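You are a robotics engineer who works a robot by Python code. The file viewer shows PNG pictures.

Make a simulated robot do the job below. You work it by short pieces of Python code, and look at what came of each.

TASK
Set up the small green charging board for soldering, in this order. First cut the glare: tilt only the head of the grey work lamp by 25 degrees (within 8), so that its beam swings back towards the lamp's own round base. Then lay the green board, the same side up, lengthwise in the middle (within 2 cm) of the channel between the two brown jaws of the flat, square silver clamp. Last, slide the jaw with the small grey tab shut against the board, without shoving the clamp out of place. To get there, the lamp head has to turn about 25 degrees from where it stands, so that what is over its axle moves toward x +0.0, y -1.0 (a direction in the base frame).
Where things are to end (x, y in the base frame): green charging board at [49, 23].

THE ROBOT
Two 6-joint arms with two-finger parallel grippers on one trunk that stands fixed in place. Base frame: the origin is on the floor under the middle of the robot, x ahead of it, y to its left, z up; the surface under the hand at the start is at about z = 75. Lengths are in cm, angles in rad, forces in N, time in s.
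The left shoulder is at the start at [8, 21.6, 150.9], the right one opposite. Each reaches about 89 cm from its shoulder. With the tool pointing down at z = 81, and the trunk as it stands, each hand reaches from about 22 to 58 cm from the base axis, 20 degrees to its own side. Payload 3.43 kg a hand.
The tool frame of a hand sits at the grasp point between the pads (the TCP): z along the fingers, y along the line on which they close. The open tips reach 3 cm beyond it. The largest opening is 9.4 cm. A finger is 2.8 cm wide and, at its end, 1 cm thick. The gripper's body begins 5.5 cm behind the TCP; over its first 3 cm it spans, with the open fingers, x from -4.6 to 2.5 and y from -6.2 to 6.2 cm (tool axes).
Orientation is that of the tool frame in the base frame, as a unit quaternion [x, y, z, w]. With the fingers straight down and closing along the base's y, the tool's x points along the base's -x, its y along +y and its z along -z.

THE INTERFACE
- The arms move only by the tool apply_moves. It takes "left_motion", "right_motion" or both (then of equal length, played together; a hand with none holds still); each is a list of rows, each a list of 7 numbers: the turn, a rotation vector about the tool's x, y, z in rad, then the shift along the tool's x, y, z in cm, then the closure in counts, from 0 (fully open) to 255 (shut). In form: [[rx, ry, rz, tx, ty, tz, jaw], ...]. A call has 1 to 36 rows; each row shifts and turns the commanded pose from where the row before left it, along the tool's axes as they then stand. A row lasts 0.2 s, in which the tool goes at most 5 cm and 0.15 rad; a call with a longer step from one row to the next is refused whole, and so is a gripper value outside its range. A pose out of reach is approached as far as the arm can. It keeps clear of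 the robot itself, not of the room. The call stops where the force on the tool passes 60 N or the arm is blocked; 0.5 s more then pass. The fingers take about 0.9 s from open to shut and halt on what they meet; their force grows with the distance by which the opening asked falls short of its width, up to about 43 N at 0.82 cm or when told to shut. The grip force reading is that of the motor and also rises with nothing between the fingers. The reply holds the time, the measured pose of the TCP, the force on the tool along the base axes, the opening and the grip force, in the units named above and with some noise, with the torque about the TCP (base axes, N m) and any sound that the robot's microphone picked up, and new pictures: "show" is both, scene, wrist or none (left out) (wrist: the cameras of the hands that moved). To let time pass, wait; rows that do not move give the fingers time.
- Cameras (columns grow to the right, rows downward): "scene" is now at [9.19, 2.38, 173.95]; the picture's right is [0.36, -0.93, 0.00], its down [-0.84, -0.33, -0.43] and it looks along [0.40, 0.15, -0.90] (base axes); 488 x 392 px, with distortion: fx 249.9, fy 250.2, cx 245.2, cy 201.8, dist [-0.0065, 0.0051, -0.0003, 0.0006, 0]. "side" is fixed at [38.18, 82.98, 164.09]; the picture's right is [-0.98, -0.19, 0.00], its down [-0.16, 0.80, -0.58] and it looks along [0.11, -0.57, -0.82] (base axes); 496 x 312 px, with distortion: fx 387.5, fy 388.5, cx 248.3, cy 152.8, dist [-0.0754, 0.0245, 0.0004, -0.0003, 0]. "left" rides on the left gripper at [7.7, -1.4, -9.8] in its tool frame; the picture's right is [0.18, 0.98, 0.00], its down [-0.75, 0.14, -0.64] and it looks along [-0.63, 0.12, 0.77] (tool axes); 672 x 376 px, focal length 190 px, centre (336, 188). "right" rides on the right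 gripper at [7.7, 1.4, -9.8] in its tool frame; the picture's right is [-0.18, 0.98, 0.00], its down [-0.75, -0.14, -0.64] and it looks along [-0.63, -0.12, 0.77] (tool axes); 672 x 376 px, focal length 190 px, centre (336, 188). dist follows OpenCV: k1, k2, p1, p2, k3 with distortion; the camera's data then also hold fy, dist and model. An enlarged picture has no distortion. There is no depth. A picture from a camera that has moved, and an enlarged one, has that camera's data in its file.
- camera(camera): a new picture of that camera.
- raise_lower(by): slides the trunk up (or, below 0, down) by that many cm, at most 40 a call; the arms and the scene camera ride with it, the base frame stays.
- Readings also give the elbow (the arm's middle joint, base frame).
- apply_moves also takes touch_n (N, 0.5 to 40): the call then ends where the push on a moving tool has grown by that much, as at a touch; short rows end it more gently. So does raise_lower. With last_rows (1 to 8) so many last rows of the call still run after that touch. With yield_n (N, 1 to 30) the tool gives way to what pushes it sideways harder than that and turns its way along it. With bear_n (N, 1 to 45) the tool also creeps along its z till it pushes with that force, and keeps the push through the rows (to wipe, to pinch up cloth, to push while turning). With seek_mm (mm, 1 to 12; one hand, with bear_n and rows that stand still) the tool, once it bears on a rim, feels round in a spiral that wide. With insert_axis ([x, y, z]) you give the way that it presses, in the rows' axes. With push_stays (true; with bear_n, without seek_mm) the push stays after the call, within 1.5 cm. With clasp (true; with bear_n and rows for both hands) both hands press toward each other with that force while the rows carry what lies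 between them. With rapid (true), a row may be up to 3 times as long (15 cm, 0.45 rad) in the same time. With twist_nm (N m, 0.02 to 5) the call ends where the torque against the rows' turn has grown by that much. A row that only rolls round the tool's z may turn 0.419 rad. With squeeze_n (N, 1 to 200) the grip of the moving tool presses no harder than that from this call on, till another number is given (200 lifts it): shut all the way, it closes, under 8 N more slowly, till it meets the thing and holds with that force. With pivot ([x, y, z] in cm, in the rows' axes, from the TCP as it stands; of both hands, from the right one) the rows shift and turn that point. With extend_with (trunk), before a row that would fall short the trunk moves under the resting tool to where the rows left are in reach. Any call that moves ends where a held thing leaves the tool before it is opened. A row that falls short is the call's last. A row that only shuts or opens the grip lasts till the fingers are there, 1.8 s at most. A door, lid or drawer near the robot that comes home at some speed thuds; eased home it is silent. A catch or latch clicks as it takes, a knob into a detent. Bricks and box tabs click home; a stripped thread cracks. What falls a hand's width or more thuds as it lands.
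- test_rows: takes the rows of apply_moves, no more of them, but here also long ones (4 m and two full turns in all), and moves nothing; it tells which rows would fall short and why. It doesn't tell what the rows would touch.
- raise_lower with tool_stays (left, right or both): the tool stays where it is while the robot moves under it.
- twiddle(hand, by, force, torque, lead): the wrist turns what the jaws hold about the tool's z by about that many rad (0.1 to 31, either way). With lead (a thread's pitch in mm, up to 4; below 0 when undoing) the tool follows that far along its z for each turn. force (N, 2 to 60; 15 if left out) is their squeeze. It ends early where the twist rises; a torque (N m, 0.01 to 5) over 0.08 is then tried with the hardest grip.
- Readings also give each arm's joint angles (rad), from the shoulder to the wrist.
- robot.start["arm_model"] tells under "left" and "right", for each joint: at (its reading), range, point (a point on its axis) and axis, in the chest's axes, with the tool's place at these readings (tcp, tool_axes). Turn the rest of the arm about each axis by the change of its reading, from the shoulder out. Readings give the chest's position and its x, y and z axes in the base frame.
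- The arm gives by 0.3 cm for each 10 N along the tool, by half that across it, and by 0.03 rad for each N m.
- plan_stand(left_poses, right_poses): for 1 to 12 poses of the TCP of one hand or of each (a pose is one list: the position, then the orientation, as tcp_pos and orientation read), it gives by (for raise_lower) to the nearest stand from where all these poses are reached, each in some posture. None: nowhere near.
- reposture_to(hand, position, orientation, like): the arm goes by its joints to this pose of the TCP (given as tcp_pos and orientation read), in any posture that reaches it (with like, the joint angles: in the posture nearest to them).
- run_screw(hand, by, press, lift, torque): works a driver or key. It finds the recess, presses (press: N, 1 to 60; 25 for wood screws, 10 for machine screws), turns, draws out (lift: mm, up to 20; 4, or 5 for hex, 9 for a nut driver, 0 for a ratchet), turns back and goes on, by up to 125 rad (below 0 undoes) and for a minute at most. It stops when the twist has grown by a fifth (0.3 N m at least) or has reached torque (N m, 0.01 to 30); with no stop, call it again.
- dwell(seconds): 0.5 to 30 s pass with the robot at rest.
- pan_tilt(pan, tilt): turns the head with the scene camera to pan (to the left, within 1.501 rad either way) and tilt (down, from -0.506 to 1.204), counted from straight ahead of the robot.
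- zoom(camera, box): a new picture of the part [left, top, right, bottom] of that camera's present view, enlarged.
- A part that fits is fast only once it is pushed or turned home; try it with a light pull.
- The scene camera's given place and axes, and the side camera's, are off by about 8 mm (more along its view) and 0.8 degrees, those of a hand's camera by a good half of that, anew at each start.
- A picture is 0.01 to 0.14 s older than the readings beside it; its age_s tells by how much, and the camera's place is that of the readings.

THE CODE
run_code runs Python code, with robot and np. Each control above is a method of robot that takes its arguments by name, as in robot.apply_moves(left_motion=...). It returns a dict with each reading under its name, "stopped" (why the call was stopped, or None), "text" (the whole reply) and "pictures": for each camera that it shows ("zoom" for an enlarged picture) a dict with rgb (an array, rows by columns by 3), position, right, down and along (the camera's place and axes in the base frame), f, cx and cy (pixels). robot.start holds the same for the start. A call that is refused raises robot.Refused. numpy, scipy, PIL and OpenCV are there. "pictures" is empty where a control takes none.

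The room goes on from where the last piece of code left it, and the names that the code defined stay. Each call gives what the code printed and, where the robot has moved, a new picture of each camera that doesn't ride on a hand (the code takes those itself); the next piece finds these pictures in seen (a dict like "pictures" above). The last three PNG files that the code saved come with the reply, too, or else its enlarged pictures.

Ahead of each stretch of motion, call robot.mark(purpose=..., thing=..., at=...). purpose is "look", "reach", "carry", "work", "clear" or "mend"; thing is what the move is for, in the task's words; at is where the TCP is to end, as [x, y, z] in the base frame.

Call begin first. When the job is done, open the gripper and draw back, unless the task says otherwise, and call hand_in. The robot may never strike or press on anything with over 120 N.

Request:
begin()

```text
The code runs in /workdir/runs/start0.
t: 0.0
left_tcp_pos: [68.21, 21.51, 112.37]
left_orientation: [0.0, 1.0, 0.0, 0.0]
left_contact_force: [0.1, -0.5, 0.0]
left_moment: [0.01, 0.02, -0.01]
left_opening: 9.4
left_grasp_force: 0.1
left_joint angles: [0.0, 0.799, 0.0, 1.033, 0.0, -1.833, 0.0]
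left_elbow: [36.65, 21.7, 128.24]
right_tcp_pos: [52.44, 8.63, 112.45]
right_orientation: [0.0, 1.0, 0.0, 0.001]
right_contact_force: [-0.3, -0.5, 0.5]
right_moment: [0.02, 0.01, 0.03]
right_opening: 9.37
right_grasp_force: 0.0
right_joint angles: [-0.597, 0.595, 0.0, 1.41, 0.0, -2.005, 0.597]
right_elbow: [27.5, -8.3, 123.01]
trunk travel left (down, up): [-84.0, 0.0]
chest position: [0.04, 0.03, 150.87]
chest axes: [[1.0, 0.0, -0.0003], [0.0, 1.0, -0.0001], [0.0003, 0.0001, 1.0]]
head pan, tilt: [0.368, 1.126]
at 0 s; pictures: scene, side
```

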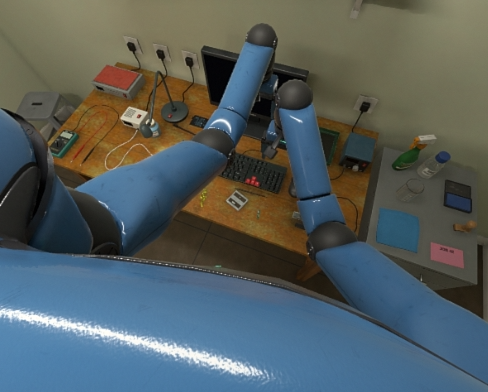

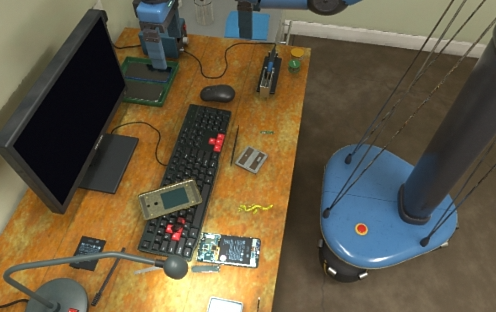

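```python
from PIL import Image
import json
def save(p,name,s=1):
    im=Image.fromarray(np.asarray(p['rgb']).astype(np.uint8))
    if s!=1: im=im.resize((int(im.width*s),int(im.height*s)),Image.LANCZOS)
    im.save(name)
print(robot.start.keys())
print({k:v for k,v in robot.start['pictures']['side'].items() if k!='rgb'})
print(robot.start['arm_model'])
save(robot.start['pictures']['side'],'side.png',2.5)
save(robot.start['pictures']['scene'],'scene.png',2.5)
z=robot.zoom(camera='side',box=[210,110,300,190]); print(z['text']); zs1=z['pictures']['zoom']; save(zs1,'z1.png'); print(zs1['rgb'].shape)
```

```text
dict_keys(['stopped', 'text', 't', 'left_tcp_pos', 'left_orientation', 'left_contact_force', 'left_moment', 'left_opening', 'left_grasp_force', 'left_joint angles', 'left_elbow', 'right_tcp_pos', 'right_orientation', 'right_contact_force', 'right_moment', 'right_opening', 'right_grasp_force', 'right_joint angles', 'right_elbow', 'trunk travel left (down, up)', 'chest position', 'chest axes', 'head pan, tilt', 'pictures', 'arm_model'])
{'position': array([ 38.18,  82.98, 164.09]), 'right': array([-0.9816, -0.1912,  0.    ]), 'down': array([-0.156,  0.801, -0.578]), 'along': array([ 0.1105, -0.5673, -0.816 ]), 'f': 387.5, 'cx': 248.3, 'cy': 152.8, 'fy': 388.5, 'dist': array([-0.0754,  0.0245,  0.0004, -0.0003,  0.    ]), 'model': 'radial', 'age_s': 0.089}
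{'left': {'at': [0.0, 0.79988, 0.0, 1.03358, 0.0, -1.83329, 0.00017], 'range': [[-1.8675, 1.8675], [-1.15192, 2.16421], [0.0, 0.0], [0.03491, 2.56563], [-2.86234, 2.86234], [-2.00713, 2.00713], [-3.00197, 3.00197]], 'point': [[7.95, 21.55, 10.21], [7.95, 21.55, 0.03], [15.76, 21.55, -7.55], [36.54, 21.55, -22.56], [47.31, 21.55, -23.5], [68.16, 21.55, -17.88], [68.17, 21.55, -24.88]], 'axis': [[-0.0003, -0.0001, 1.0], [0.0, -1.0, -0.0001], [0.0, 0.0, 0.0], [0.0, -1.0, -0.0001], [-0.9656, 0.0001, -0.2599], [0.0, -1.0, -0.0001], [-0.0004, -0.0001, 1.0]], 'slides': [False, False, False, False, False, False, False], 'tcp': [68.17, 21.55, -38.38], 'tool_axes': [[-1.0, -0.0002, -0.0004], [-0.0002, 1.0, 0.0001], [0.0004, 0.0001, -1.0]]}, 'right': {'at': [-0.59743, 0.59568, 0.0, 1.40988, -0.00017, -2.00556, 0.59743], 'range': [[-1.8675, 1.8675], [-1.15192, 2.16421], [0.0, 0.0], [0.03491, 2.56563], [-2.86234, 2.86234], [-2.00713, 2.00713], [-3.00197, 3.00197]], 'point': [[7.95, -21.58, 10.21], [7.95, -21.57, 0.02], [13.0, -18.14, -8.98], [27.31, -8.41, -27.9], [36.22, -2.35, -26.97], [52.41, 8.67, -17.87], [52.41, 8.67, -24.87]], 'axis': [[0.0003, 0.0001, -1.0], [0.5625, -0.8268, 0.0001], [0.0, 0.0, 0.0], [0.5625, -0.8268, 0.0001], [0.7497, 0.5101, 0.4215], [0.5625, -0.8268, 0.0002], [0.0004, 0.0, -1.0]], 'slides': [False, False, False, False, False, False, False], 'tcp': [52.41, 8.67, -38.37], 'tool_axes': [[-1.0, 0.0001, -0.0004], [0.0001, 1.0, 0.0], [0.0004, 0.0, -1.0]]}}
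3.90 times; it has an f, cx and cy of its own
(312, 496, 3)
at 0 s; pictures: side.png, scene.png, z1.png
```

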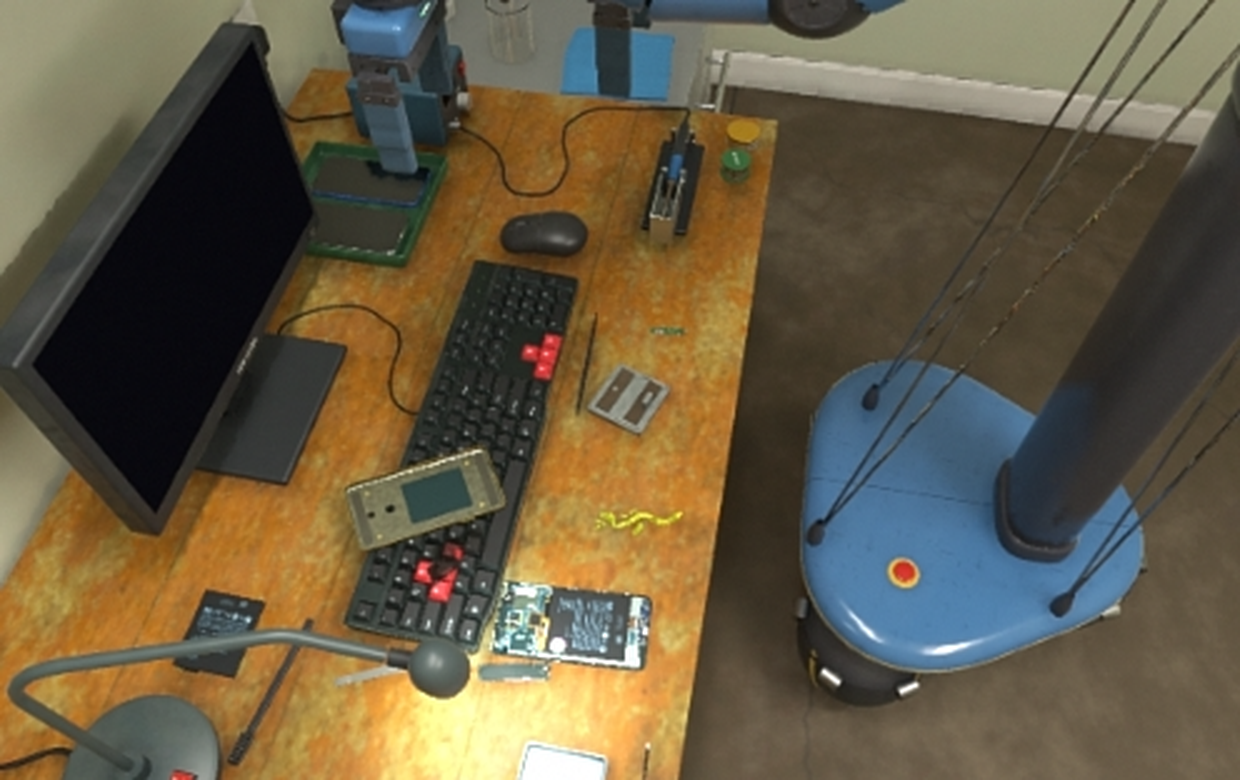

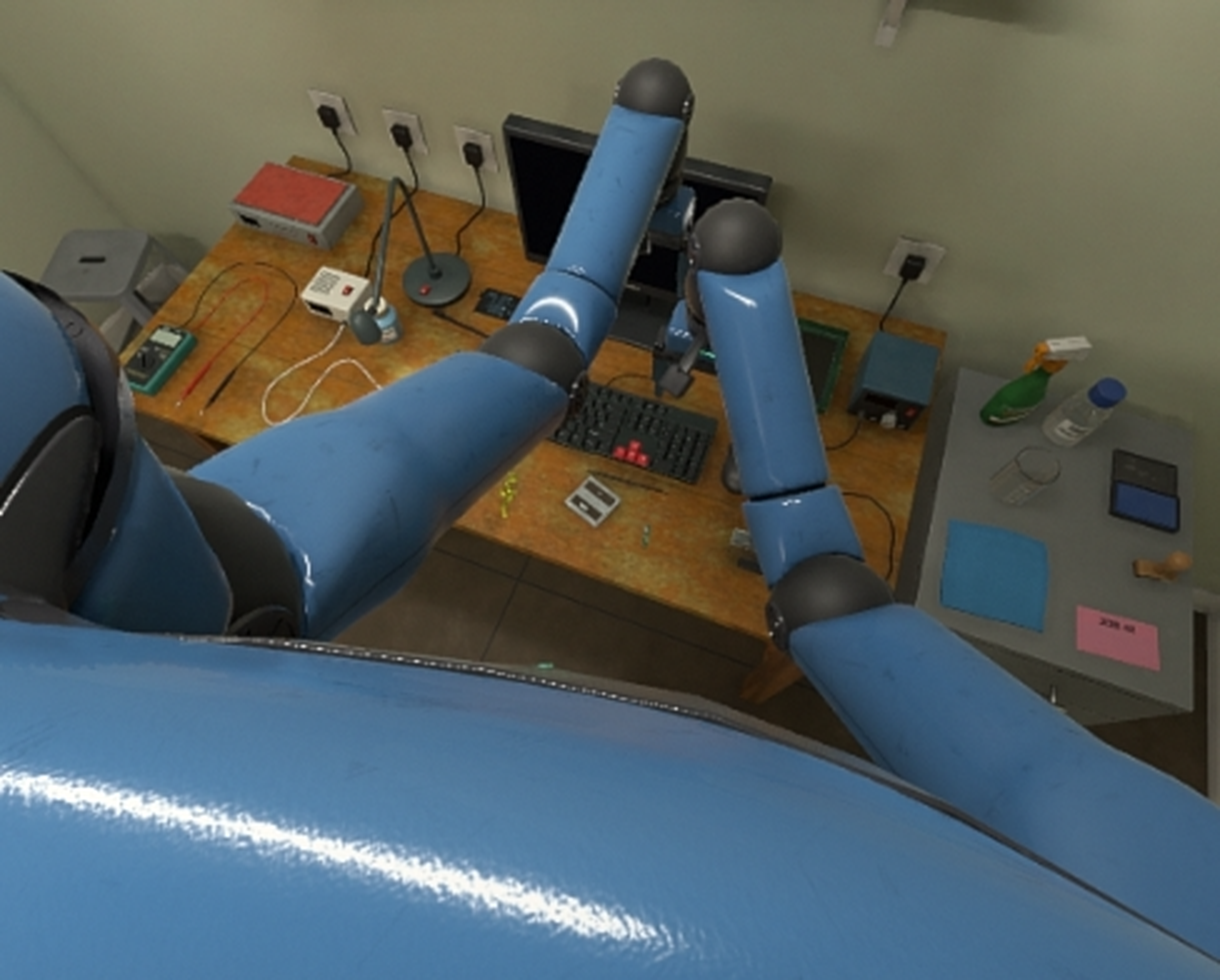

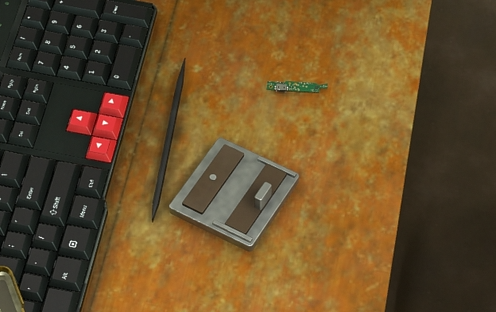

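```python
def zm(cam,box,name,s=2):
    z=robot.zoom(camera=cam,box=box); p=z['pictures']['zoom']; save(p,name,s); print(name,z['text'],p['rgb'].shape,p['f'],p['cx'],p['cy']); return p
zl_side=zm('side',[130,235,210,295],'a.png')
zl_scene=zm('scene',[120,95,180,150],'b.png')
zl_scene2=zm('scene',[110,55,210,150],'c.png')
```

```text
a.png 5.04 times; it has an f, cx and cy of its own (312, 496, 3) 1954.2 648.0 -415.3
b.png 7.11 times; it has an f, cx and cy of its own (392, 488, 3) 1776.8 922.4 759.7
c.png 4.11 times; it has an f, cx and cy of its own (392, 488, 3) 1028.3 595.4 604.6
at 0 s; pictures: a.png, b.png, c.png
```

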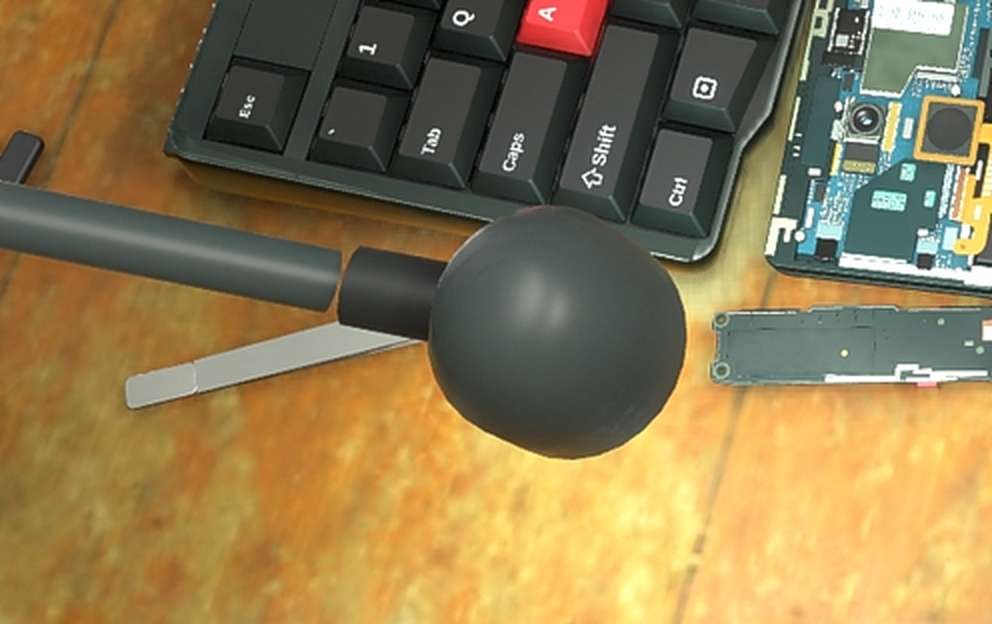

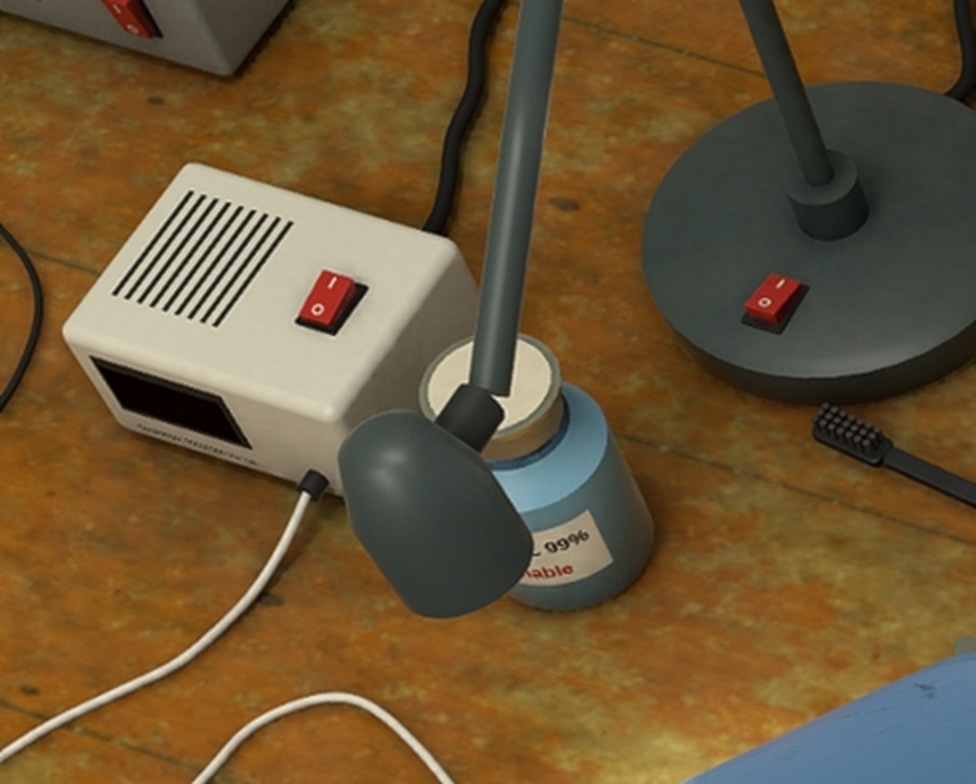

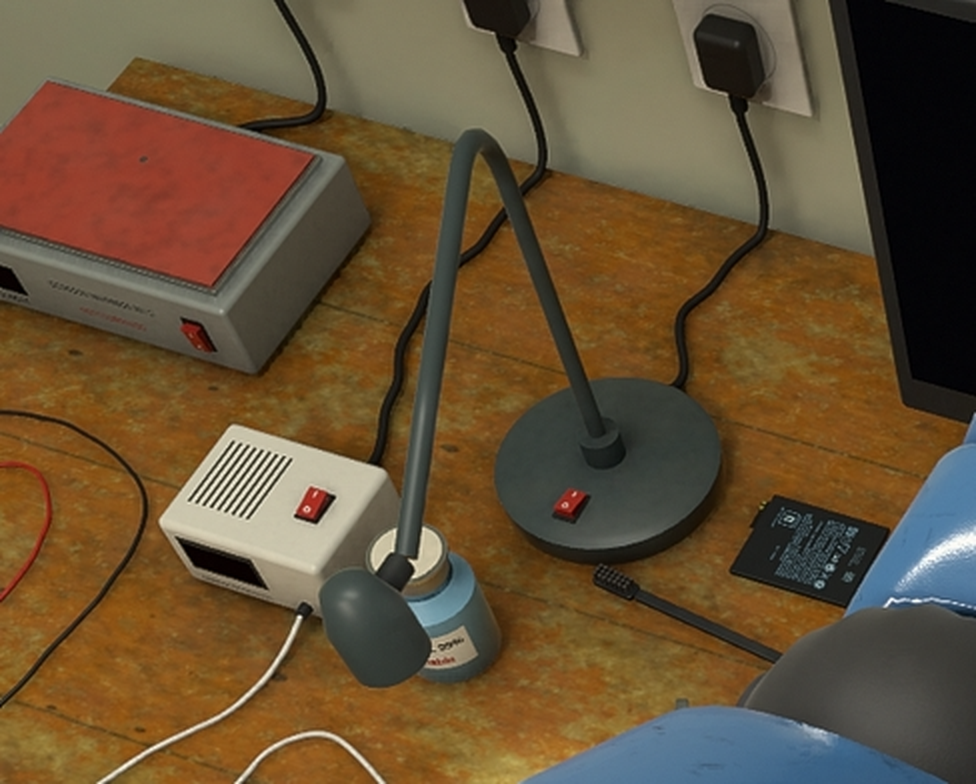

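```python
import cv2
from scipy.spatial.transform import Rotation as R
np.set_printoptions(precision=3,suppress=True)
def ray(p,u,v):
    fy=p.get('fy',p['f'])
    if p.get('dist') is not None:
        K=np.array([[p['f'],0,p['cx']],[0,fy,p['cy']],[0,0,1.]])
        x,y=cv2.undistortPoints(np.array([[[u,v]]],float),K,np.array(p['dist'],float))[0,0]
    else: x,y=(u-p['cx'])/p['f'],(v-p['cy'])/fy
    d=np.array(p['along'])+x*np.array(p['right'])+y*np.array(p['down'])
    return np.array(p['position'],float),d/np.linalg.norm(d)
def proj(p,X):
    X=np.atleast_2d(np.array(X,float))-np.array(p['position'])
    c=np.stack([X@p['right'],X@p['down'],X@p['along']],1)
    fy=p.get('fy',p['f'])
    K=np.array([[p['f'],0,p['cx']],[0,fy,p['cy']],[0,0,1.]])
    d=np.array(p['dist'],float) if p.get('dist') is not None else np.zeros(5)
    return cv2.projectPoints(c,np.zeros(3),np.zeros(3),K,d)[0][:,0]
def onz(p,u,v,z):
    o,d=ray(p,u,v); return o+d*(z-o[2])/d[2]
def tri(*obs):
    A=np.zeros((3,3));b=np.zeros(3);rs=[]
    for p,u,v in obs:
        o,d=ray(p,u,v);M=np.eye(3)-np.outer(d,d);A+=M;b+=M@o;rs.append((o,M))
    X=np.linalg.solve(A,b)
    return X,[round(float(np.linalg.norm(M@(X-o))),2) for o,M in rs]
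print('neck end',tri((zl_side,338/2,283/2),(zl_scene,488/2,392/2)))
print('neck/head',tri((zl_side,438/2,300/2),(zl_scene,460/2,438/2)))
print('dome c',tri((zl_side,550/2,325/2),(zl_scene,403/2,473/2)))
S=robot.start['pictures']['side'];C=robot.start['pictures']['scene']
print('base post',tri((S,135/2.5,768/2.5),(zl_scene2,600/2,432/2)))
print('clamp',tri((S,628/2.5,398/2.5),(C,592/2.5,500/2.5)))
print('board',tri((S,668/2.5,331/2.5),(C,647/2.5,536/2.5)))
zc_side=zm('side',[228,143,276,175],'a.png')
zc_scene=zm('scene',[220,186,266,224],'b.png')
zb_side=zm('side',[250,120,286,144],'c.png')
```

```text
neck end (array([59.995, 62.889, 98.47 ]), [1.3, 1.3])
neck/head (array([58.263, 62.816, 98.438]), [1.35, 1.35])
dome c (array([56.105, 63.066, 99.176]), [1.4, 1.4])
base post (array([84.243, 71.014, 80.684]), [2.08, 2.08])
clamp (array([50.326, 23.202, 76.53 ]), [1.59, 1.59])
board (array([47.728, 12.219, 75.501]), [1.71, 1.71])
a.png 9.75 times; it has an f, cx and cy of its own (312, 496, 3) 3779.1 211.7 95.5
b.png 10.30 times; it has an f, cx and cy of its own (392, 488, 3) 2574.2 266.5 162.9
c.png 12.98 times; it has an f, cx and cy of its own (312, 496, 3) 5029.9 -8.3 425.6
at 0 s; pictures: a.png, b.png, c.png
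```

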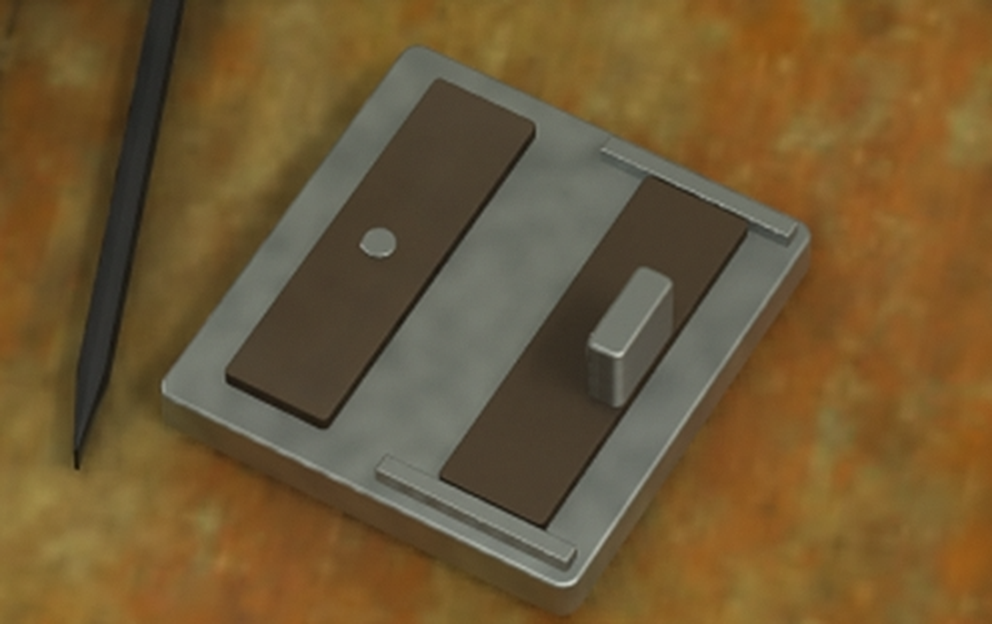

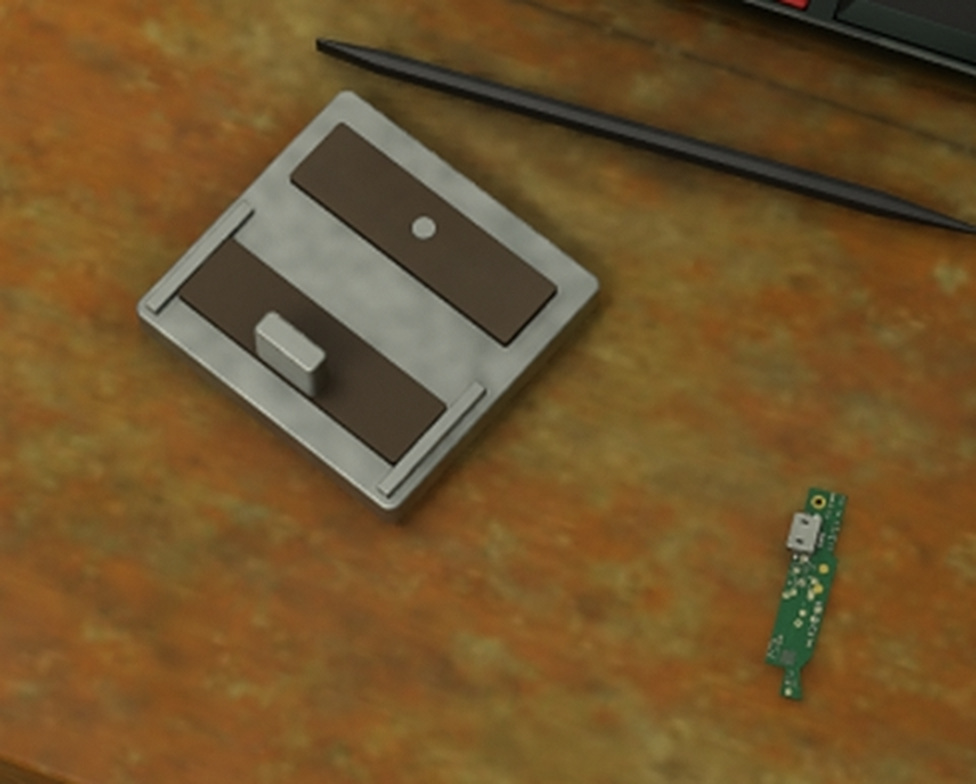

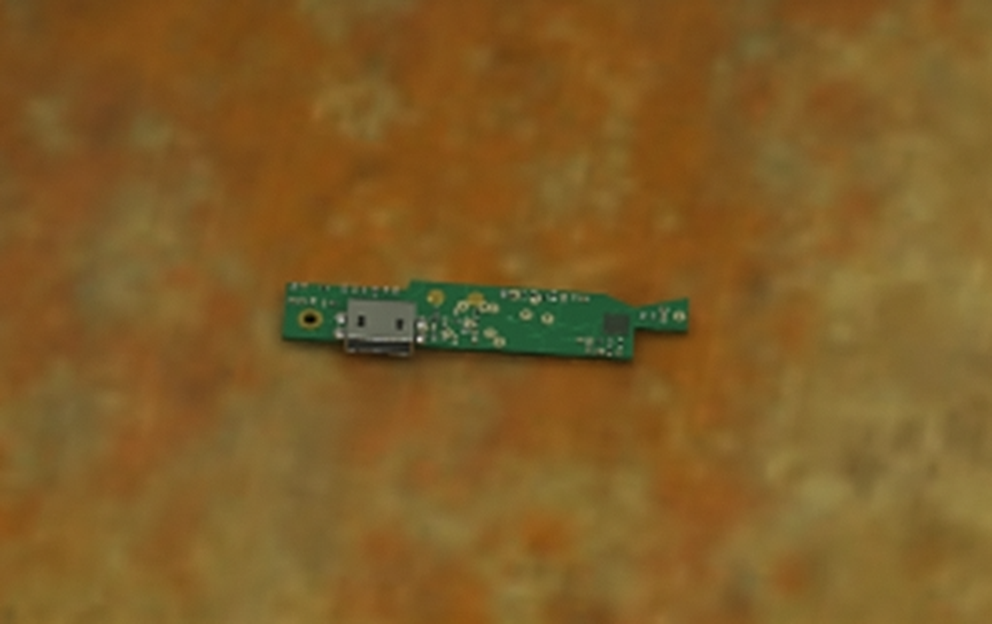

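```python
L0=robot.camera(camera='left')['pictures']['left'];R0=robot.camera(camera='right')['pictures']['right']
save(L0,'a.png',2);save(R0,'b.png',2)
print({k:v for k,v in L0.items() if k!='rgb'});print({k:v for k,v in R0.items() if k!='rgb'})
```

```text
{'position': array([ 60.62,  20.12, 122.21]), 'right': array([-0.185,  0.983,  0.   ]), 'down': array([0.754, 0.142, 0.642]), 'along': array([ 0.631,  0.119, -0.767]), 'f': 190.0, 'cx': 336.0, 'cy': 188.0, 'age_s': 0.035}
{'position': array([ 44.67,  10.14, 122.29]), 'right': array([0.185, 0.983, 0.001]), 'down': array([ 0.754, -0.142,  0.642]), 'along': array([ 0.631, -0.118, -0.767]), 'f': 190.0, 'cx': 336.0, 'cy': 188.0, 'age_s': 0.048}
at 0 s; pictures: a.png, b.png
```

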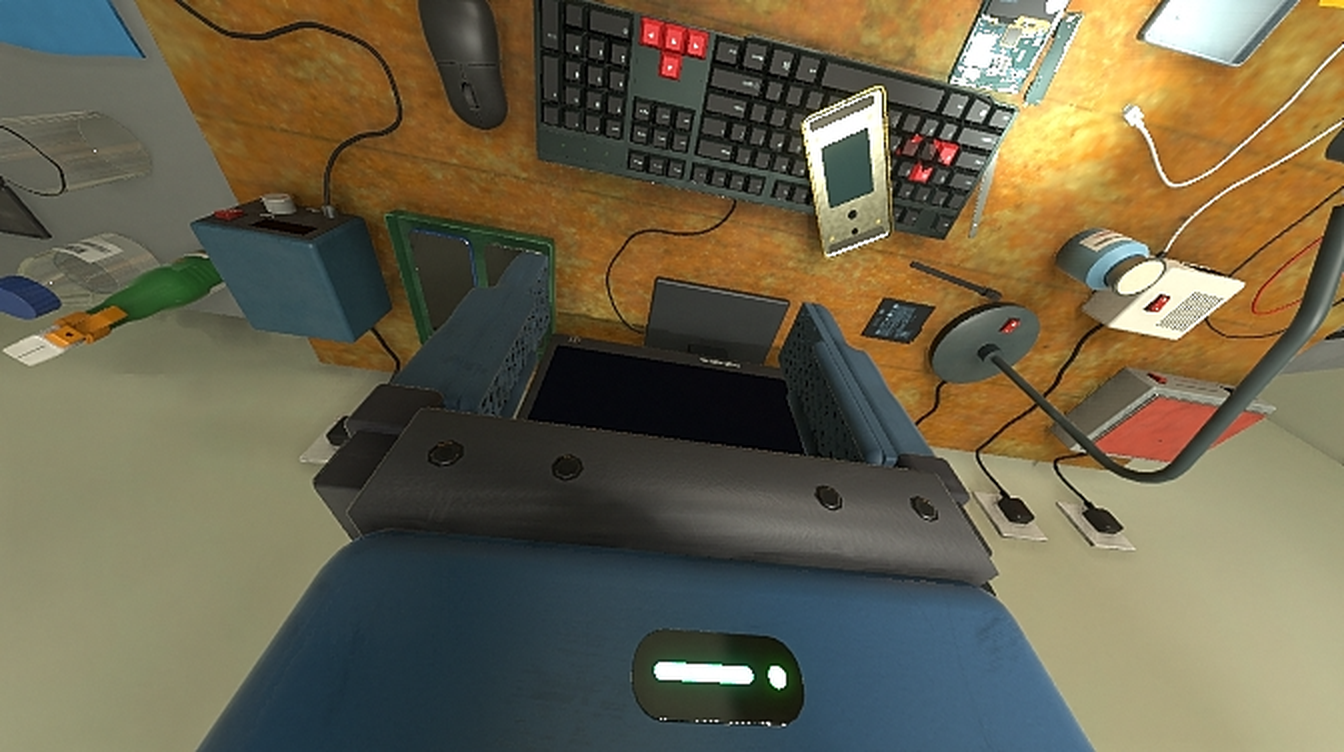

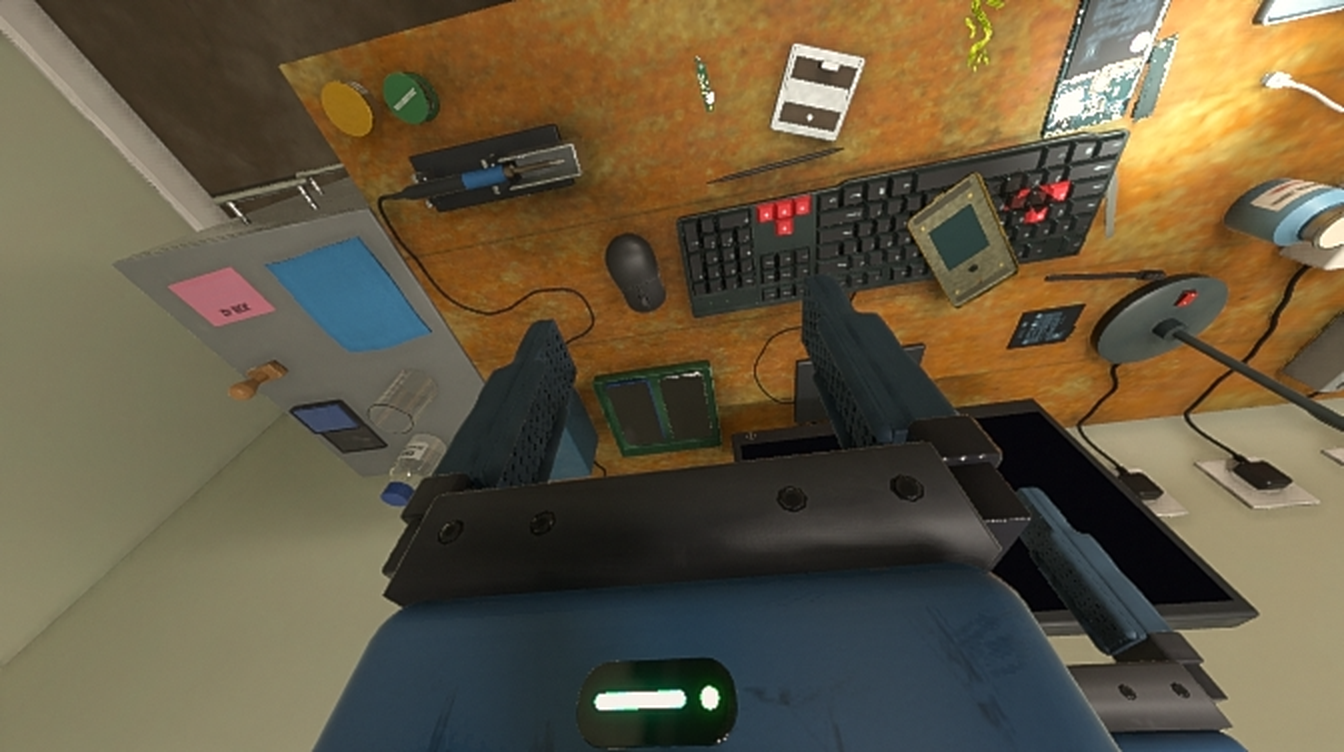

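```python
def tiles(cam,x0,y0,x1,y1,w,h):
    out=[]
    for y in np.arange(y0,y1-1,h*0.9):
        for x in np.arange(x0,x1-1,w*0.9):
            xx=min(x,x1-w);yy=min(y,y1-h)
            out.append(robot.zoom(camera=cam,box=[int(xx),int(yy),int(xx+w),int(yy+h)])['pictures']['zoom'])
    return out
T={'side':tiles('side',0,30,330,312,124,78),'scene':tiles('scene',60,80,340,250,81,65),'left':tiles('left',180,0,672,220,168,94),'right':tiles('right',180,0,672,200,168,94)}
print({k:len(v) for k,v in T.items()})
X0,X1,Y0,Y1,PP=36,100,-10,90,10
def ortho(ts,z=75,X0=X0,X1=X1,Y0=Y0,Y1=Y1,PP=PP):
    xs=X1-(np.arange(int((X1-X0)*PP)))/PP; ys=Y1-(np.arange(int((Y1-Y0)*PP)))/PP
    G=np.stack([np.repeat(xs[:,None],len(ys),1),np.repeat(ys[None],len(xs),0),np.full((len(xs),len(ys)),z,float)],-1)
    out=np.zeros(G.shape,np.uint8)
    for p in ts:
        D=G-p['position'];c=D@p['along']
        u=(p['f']*(D@p['right'])/c+p['cx']).astype(np.float32);v=(p.get('fy',p['f'])*(D@p['down'])/c+p['cy']).astype(np.float32)
        h,w=p['rgb'].shape[:2]
        m=(c>0)&(u>1)&(v>1)&(u<w-2)&(v<h-2)
        im=cv2.remap(np.asarray(p['rgb']).astype(np.uint8),u,v,cv2.INTER_CUBIC)
        out[m]=im[m]
    return out
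O={k:ortho(v) for k,v in T.items()}
Image.fromarray(np.vstack([np.hstack([O['side'],O['scene']]),np.hstack([O['left'],O['right']])])).save('a.png')
print({k:v for k,v in T['side'][0].items() if k!='rgb'})
```

```text
{'side': 15, 'scene': 12, 'left': 12, 'right': 12}
{'position': array([ 38.18,  82.98, 164.09]), 'right': array([-0.982, -0.191,  0.   ]), 'down': array([-0.156,  0.801, -0.578]), 'along': array([ 0.111, -0.567, -0.816]), 'f': 1460.4, 'cx': 968.3, 'cy': 479.7, 'age_s': 0.089}
at 0 s; pictures: a.png
```

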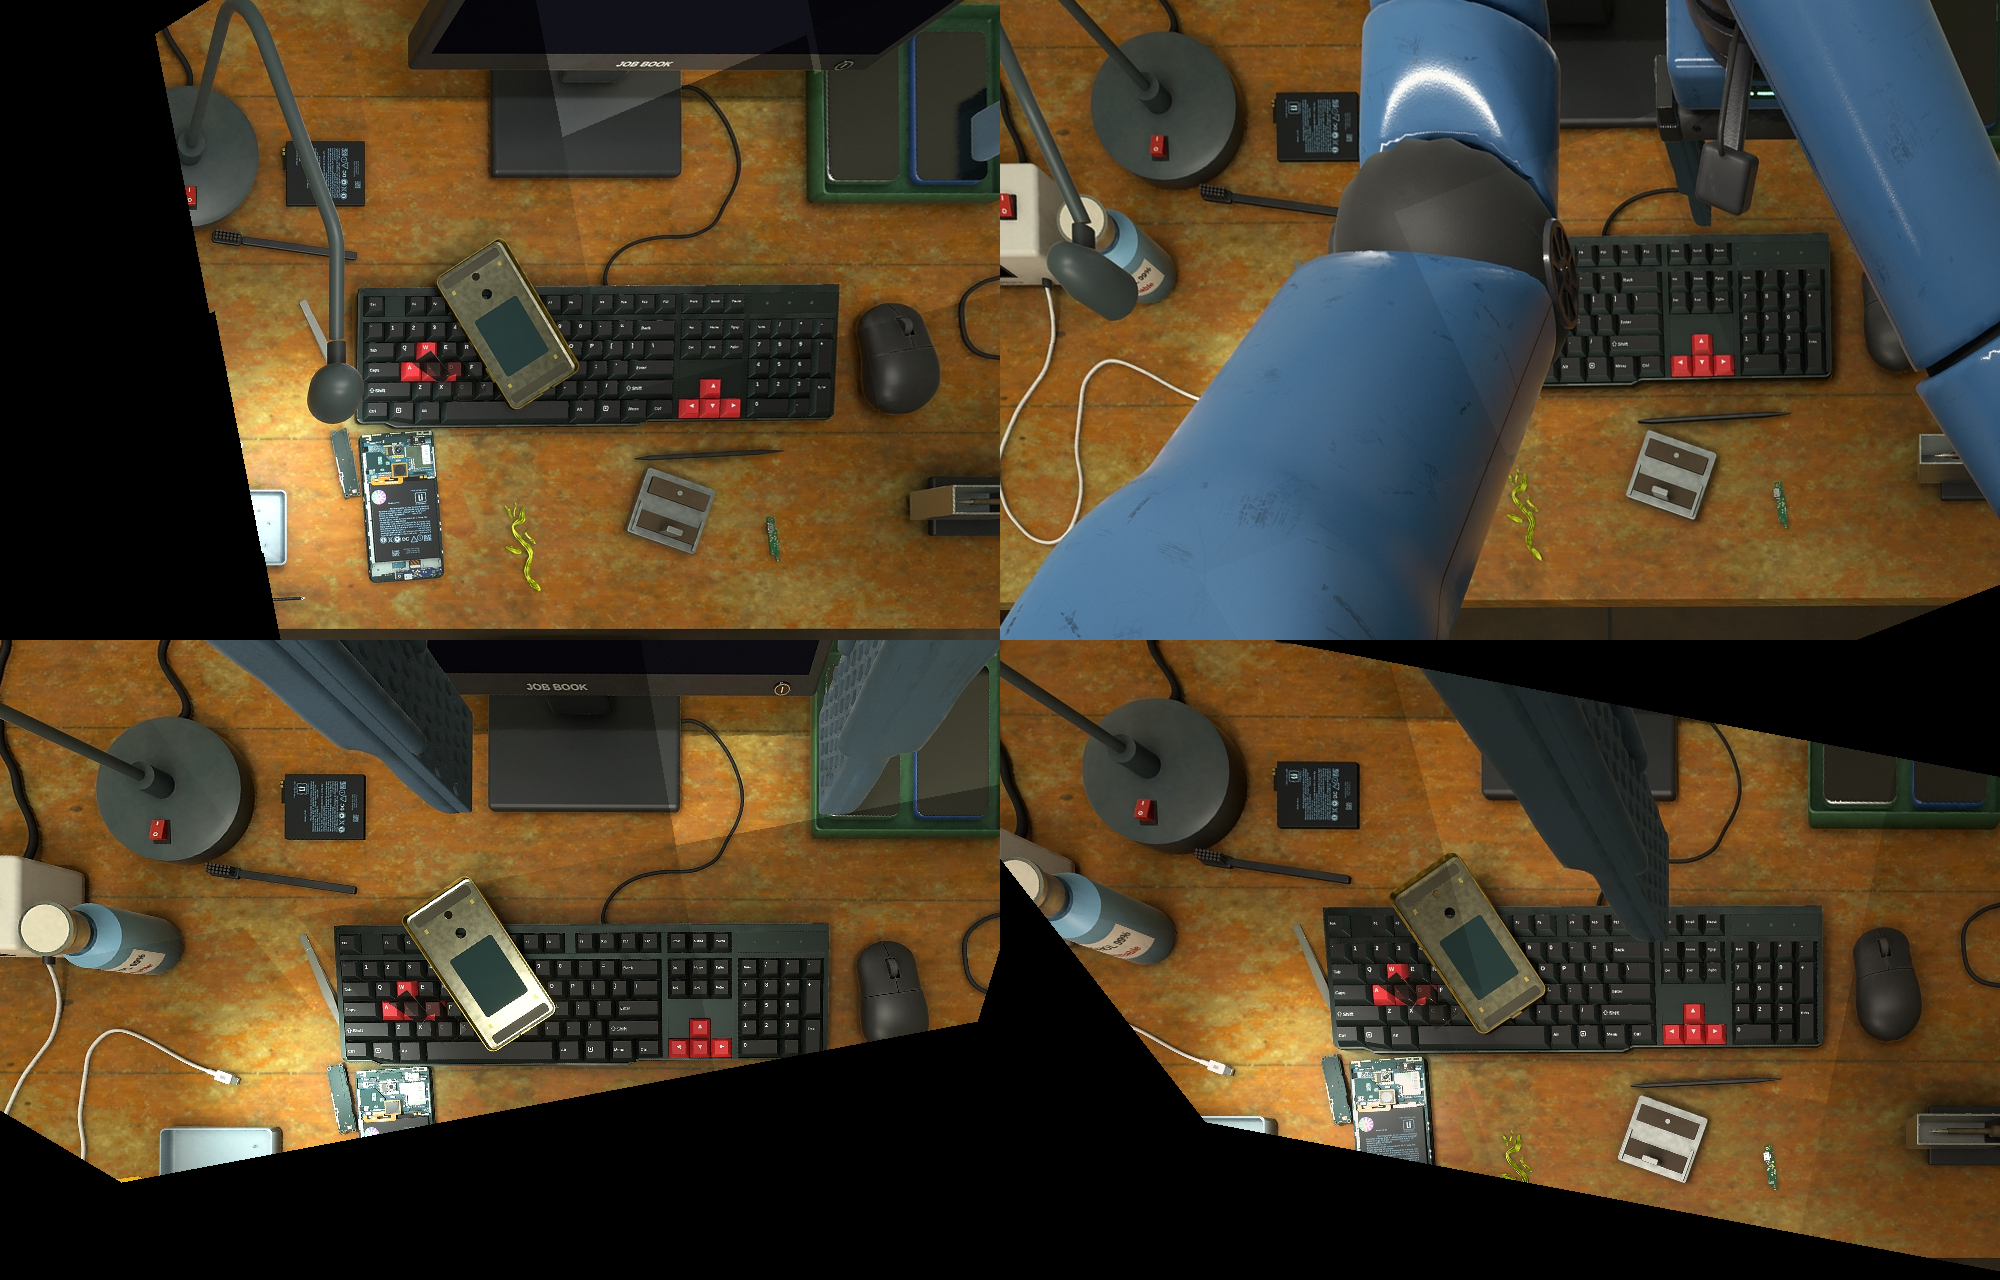

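```python
from scipy.optimize import least_squares
import itertools
def hp(im):
    g=cv2.cvtColor(im,cv2.COLOR_RGB2GRAY).astype(np.float32)
    g=np.log(g+8); return cv2.GaussianBlur(g,(0,0),1.2)-cv2.GaussianBlur(g,(0,0),8)
def woodmask(im):
    h=cv2.cvtColor(im,cv2.COLOR_RGB2HSV); return (h[...,0]>7)&(h[...,0]<32)&(h[...,1]>90)&(h[...,2]>40)
def match(A,B,r=20,s=65,step=15,th=0.6):
    a,b=hp(A),hp(B);ma=woodmask(A);mb=woodmask(B);out=[]
    H,W=a.shape
    for y in range(r,H-r,step):
        for x in range(r,W-r,step):
            if ma[y-r:y+r+1,x-r:x+r+1].mean()<0.97: continue
            y0,x0=max(0,y-r-s),max(0,x-r-s)
            res=cv2.matchTemplate(b[y0:y+r+s+1,x0:x+r+s+1],a[y-r:y+r+1,x-r:x+r+1],cv2.TM_CCOEFF_NORMED)
            _,m,_,(i,j)=cv2.minMaxLoc(res)
            if m<th or i<1 or j<1 or i>=res.shape[1]-1 or j>=res.shape[0]-1: continue
            di=0.5*(res[j,i-1]-res[j,i+1])/(res[j,i-1]-2*m+res[j,i+1]-1e-9);dj=0.5*(res[j-1,i]-res[j+1,i])/(res[j-1,i]-2*m+res[j+1,i]-1e-9)
            if mb[y0+j:y0+j+2*r+1,x0+i:x0+i+2*r+1].mean()<0.95: continue
            out.append((x,y,x0+i+r+di,y0+j+r+dj))
    out=np.array(out)
    if len(out)<8: return np.zeros((0,4))
    Hm,inl=cv2.findHomography(out[:,:2],out[:,2:],cv2.RANSAC,1.5)
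    return out[inl[:,0]>0]
M={}
for a,b in itertools.combinations(O,2):
    M[a,b]=match(O[a],O[b]); print(a,b,len(M[a,b]), (M[a,b][:,2:]-M[a,b][:,:2]).mean(0) if len(M[a,b]) else '')
def o2w(uv): return np.stack([X1-uv[:,1]/PP,Y1-uv[:,0]/PP,np.full(len(uv),75.)],1)
names=list(O)
sig={'side':(0.8,0.8),'scene':(0.8,0.8),'left':(0.45,0.45),'right':(0.45,0.45)}
def camR(p): return np.stack([p['right'],p['down'],p['along']],1)
def hit(k,x,W,z):
    p=T[k][0];i=names.index(k);Rm=camR(p)
    o=p['position']+Rm@x[6*i:6*i+3]; d=R.from_rotvec(Rm@np.radians(x[6*i+3:6*i+6])).apply(W-p['position'])
    return (o+d*((z-o[2])/d[:,2])[:,None])[:,:2]
def res(x):
    r=[]
    for (a,b),m in M.items():
        if len(m)<8: continue
        r.append(((hit(a,x,o2w(m[:,:2]),x[-1])-hit(b,x,o2w(m[:,2:]),x[-1]))/0.1).ravel())
    for i,k in enumerate(names):
        r.append(x[6*i:6*i+3]/(sig[k][0]/1.7*np.array([1,1,1.6])));r.append(x[6*i+3:6*i+6]/(sig[k][1]/1.7))
    r.append([(x[-1]-75)/0.4])
    return np.concatenate(r)
sol=least_squares(res,np.r_[np.zeros(24),75.])
print(sol.x[:24].reshape(4,6),sol.x[-1],np.std(sol.fun)); cov=np.linalg.inv(sol.jac.T@sol.jac);print(np.sqrt(np.diag(cov)))
CAL={k:sol.x[6*i:6*i+6] for i,k in enumerate(names)}
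def fix(p,k):
    x=CAL[k];Rm=camR(p);q=dict(p);q['position']=p['position']+Rm@x[:3]
    R2=Rm@R.from_rotvec(np.radians(x[3:])).as_matrix()
    q['right'],q['down'],q['along']=R2.T;return q
a_,b_=fix(zl_side,'side'),fix(zl_scene,'scene')
print('neck end',tri((a_,342/2,283/2),(b_,485/2,402/2)))
print('neck/head',tri((a_,438/2,300/2),(b_,460/2,438/2)))
print('dome c',tri((a_,550/2,325/2),(b_,403/2,473/2)))
print('rivet',tri((fix(zc_side,'side'),378/2,241/2),(fix(zc_scene,'scene'),424/2,227/2)))
print('hole',tri((fix(zb_side,'side'),310/2,319/2),(fix(zc_scene,'scene'),818/2,502/2)))
```

```text
side scene 231 [  7.382 -34.815]
side left 185 [ 3.154 -5.533]
side right 334 [ -0.923 -13.794]
scene left 96 [ 5.285 33.795]
scene right 218 [-6.03  24.317]
left right 234 [-5.047 -9.784]
[[-0.04   0.083  0.119  0.287 -0.328  0.364]
 [-0.277  0.026  1.668 -1.058 -0.608  0.56 ]
 [-0.024  0.201 -0.061 -0.165 -0.062 -0.2  ]
 [-0.162 -0.165 -0.165  0.121 -0.137 -0.242]] 75.28819981915964 0.30319158051053424
[0.247 0.221 0.44  0.032 0.089 0.12  0.208 0.193 0.415 0.046 0.072 0.134
 0.172 0.174 0.223 0.043 0.097 0.114 0.175 0.162 0.227 0.031 0.096 0.113
 0.291]
neck end (array([59.646, 62.752, 97.168]), [0.04, 0.04])
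neck/head (array([58.048, 62.687, 97.261]), [0.14, 0.14])
dome c (array([55.891, 62.936, 98.004]), [0.23, 0.23])
rivet (array([51.284, 22.556, 76.398]), [0.01, 0.01])
hole (array([48.743, 12.981, 75.403]), [0.01, 0.01])
at 0 s; pictures: none, as the robot has not moved
```

```python
H_side=zm('side',[140,248,200,286],'a.png')
H_scene=zm('scene',[134,113,166,141],'b.png')
A_side=zm('side',[0,200,200,312],'c.png')
```

```text
a.png 7.94 times; it has an f, cx and cy of its own (312, 496, 3) 3078.6 876.8 -758.3
b.png 13.95 times; it has an f, cx and cy of its own (392, 488, 3) 3485.4 1574.9 1239.6
c.png 2.37 times; it has an f, cx and cy of its own (312, 496, 3) 918.4 610.7 -81.2
at 0 s; pictures: a.png, b.png, c.png
```

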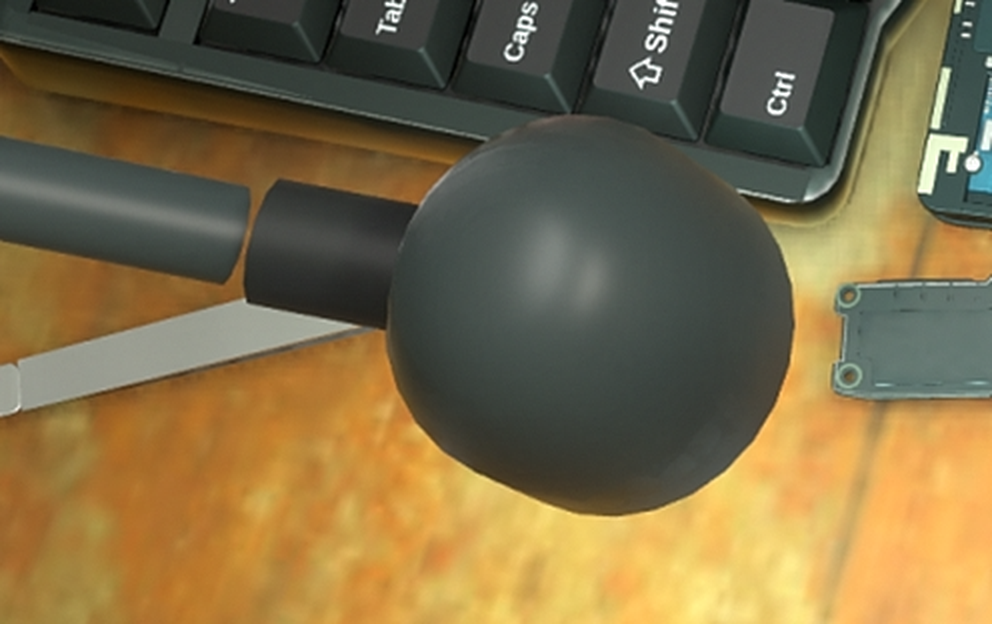

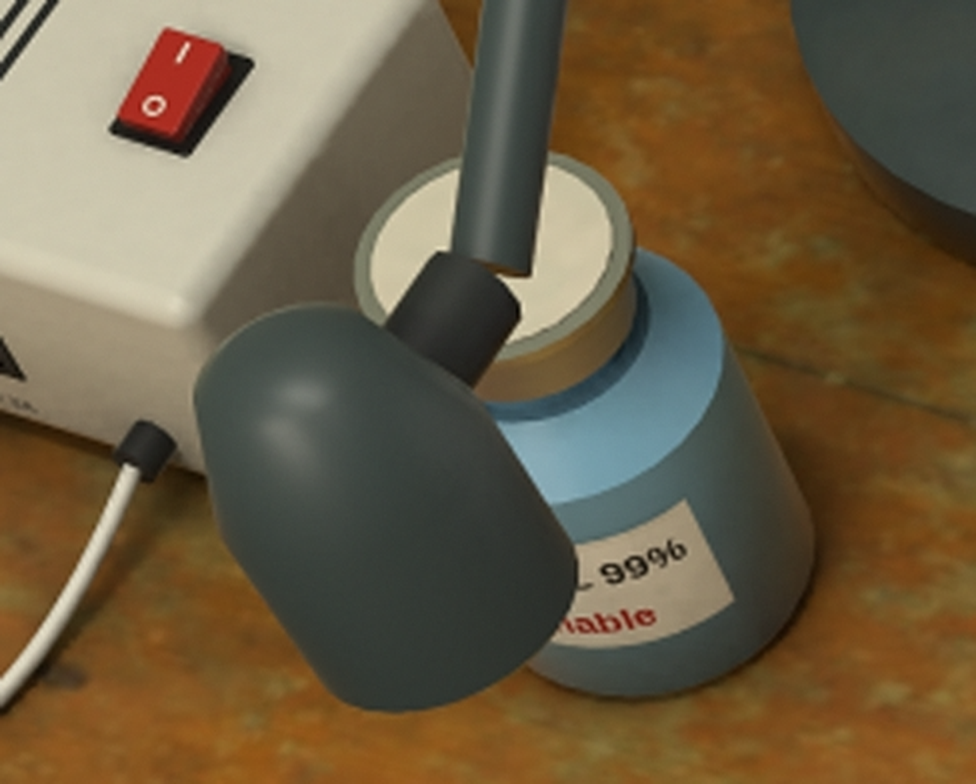

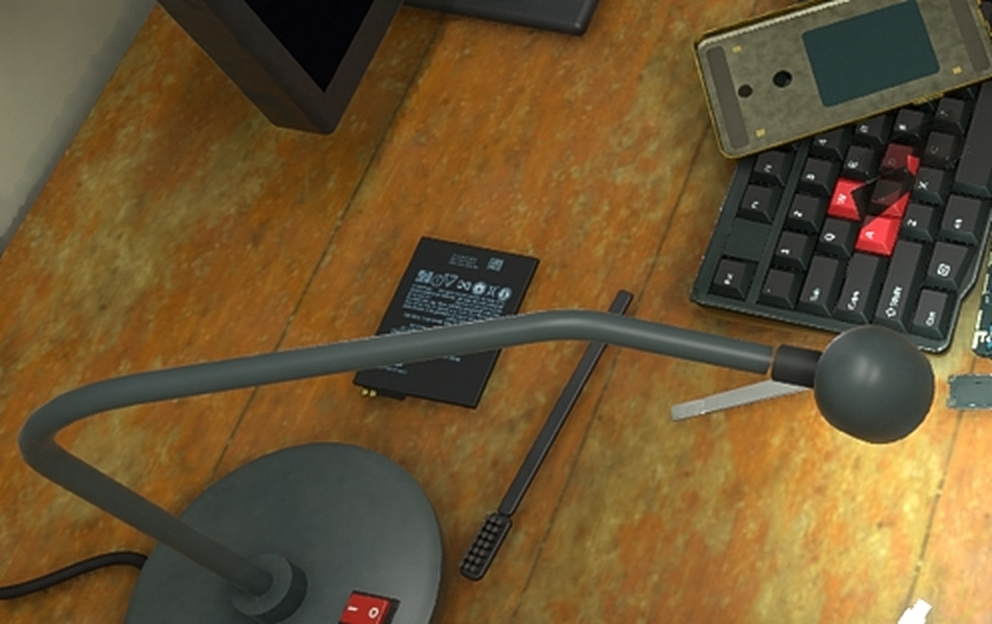

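```python
hs,hc=fix(H_side,'side'),fix(H_scene,'scene')
sil_s=np.array([(387,310),(397,255),(420,205),(450,168),(490,138),(535,119),(580,114),(630,122),(680,147),(738,192),(770,230),(790,280),(794,330),(783,395),(750,455),(700,494),(655,511),(610,516),(570,511),(520,491),(470,466),(430,432),(400,382)])/2
sil_c=np.array([(194,392),(205,362),(240,328),(285,307),(325,304),(360,313),(400,338),(470,392),(520,465),(565,538),(577,570),(572,605),(550,640),(520,668),(470,697),(420,711),(380,711),(345,702),(320,680),(270,603),(222,520),(203,455)])/2
def basis(a):
    a=a/np.linalg.norm(a);u=np.cross(a,[0.3,1,0.1]);u/=np.linalg.norm(u);return a,u,np.cross(a,u)
th=np.linspace(0,2*np.pi,60,endpoint=False)
def headpts(q):
    c=q[:3];a,u,v=basis(np.array([q[3],q[4],-1.]));r1,r2,Lh,hd=q[5:9]
    prof=[(Lh,r2)]+[(-hd*np.sin(t),r1*np.cos(t)) for t in np.linspace(0,np.pi/2,12)]
    return np.concatenate([c+a*s+r*(np.outer(np.cos(th),u)+np.outer(np.sin(th),v)) for s,r in prof])
from scipy.spatial import ConvexHull
def sd(p,P,pts):
    h=ConvexHull(proj(p,P));return (pts@h.equations[:,:2].T+h.equations[:,2]).max(1)
f=lambda q:np.r_[sd(hs,headpts(q),sil_s),sd(hc,headpts(q),sil_c)]
s=least_squares(f,[56,62.8,97,0,0,2.2,2.4,4,2.5]);print(s.x,np.std(s.fun)); HQ=s.x
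print(np.sqrt(np.diag(np.linalg.inv(s.jac.T@s.jac))))
# neck
ns=np.array([(279,180),(340,191),(415,205),(258,215),(246,260),(246,299),(310,313),(380,328)])/2
nc=np.array([(388,324),(412,287),(438,252),(470,256),(500,280),(521,312),(498,350),(476,383)])/2
def neckpts(q):
    a,u,v=basis(np.array([-1,q[3],q[4]]));return np.concatenate([q[:3]+a*s+q[5]*(np.outer(np.cos(th),u)+np.outer(np.sin(th),v)) for s in (0,4)])
s=least_squares(lambda q:np.r_[sd(hs,neckpts(q),ns),sd(hc,neckpts(q),nc)],[59.6,62.7,97.2,0,0,0.7]);print(s.x,np.std(s.fun));NQ=s.x
print('bend',tri((fix(A_side,'side'),38/2,438/2),(fix(zl_scene2,'scene'),475/2,138/2)))
print('post',tri((fix(A_side,'side'),262/2,585/2),(fix(zl_scene2,'scene'),598/2,433/2)))
```

```text
[56.015 62.574 96.361 -0.063 -0.179  2.001  1.987  1.667  3.41 ] 1.466032049434509
[0.009 0.019 0.096 0.007 0.006 0.013 0.01  0.098 0.112]
[59.491 62.763 97.284 -0.009 -0.046  0.664] 0.660525818235744
bend (array([ 83.182,  70.991, 100.069]), [0.09, 0.09])
post (array([84.455, 71.119, 79.062]), [0.03, 0.03])
at 0 s; pictures: none, as the robot has not moved
```

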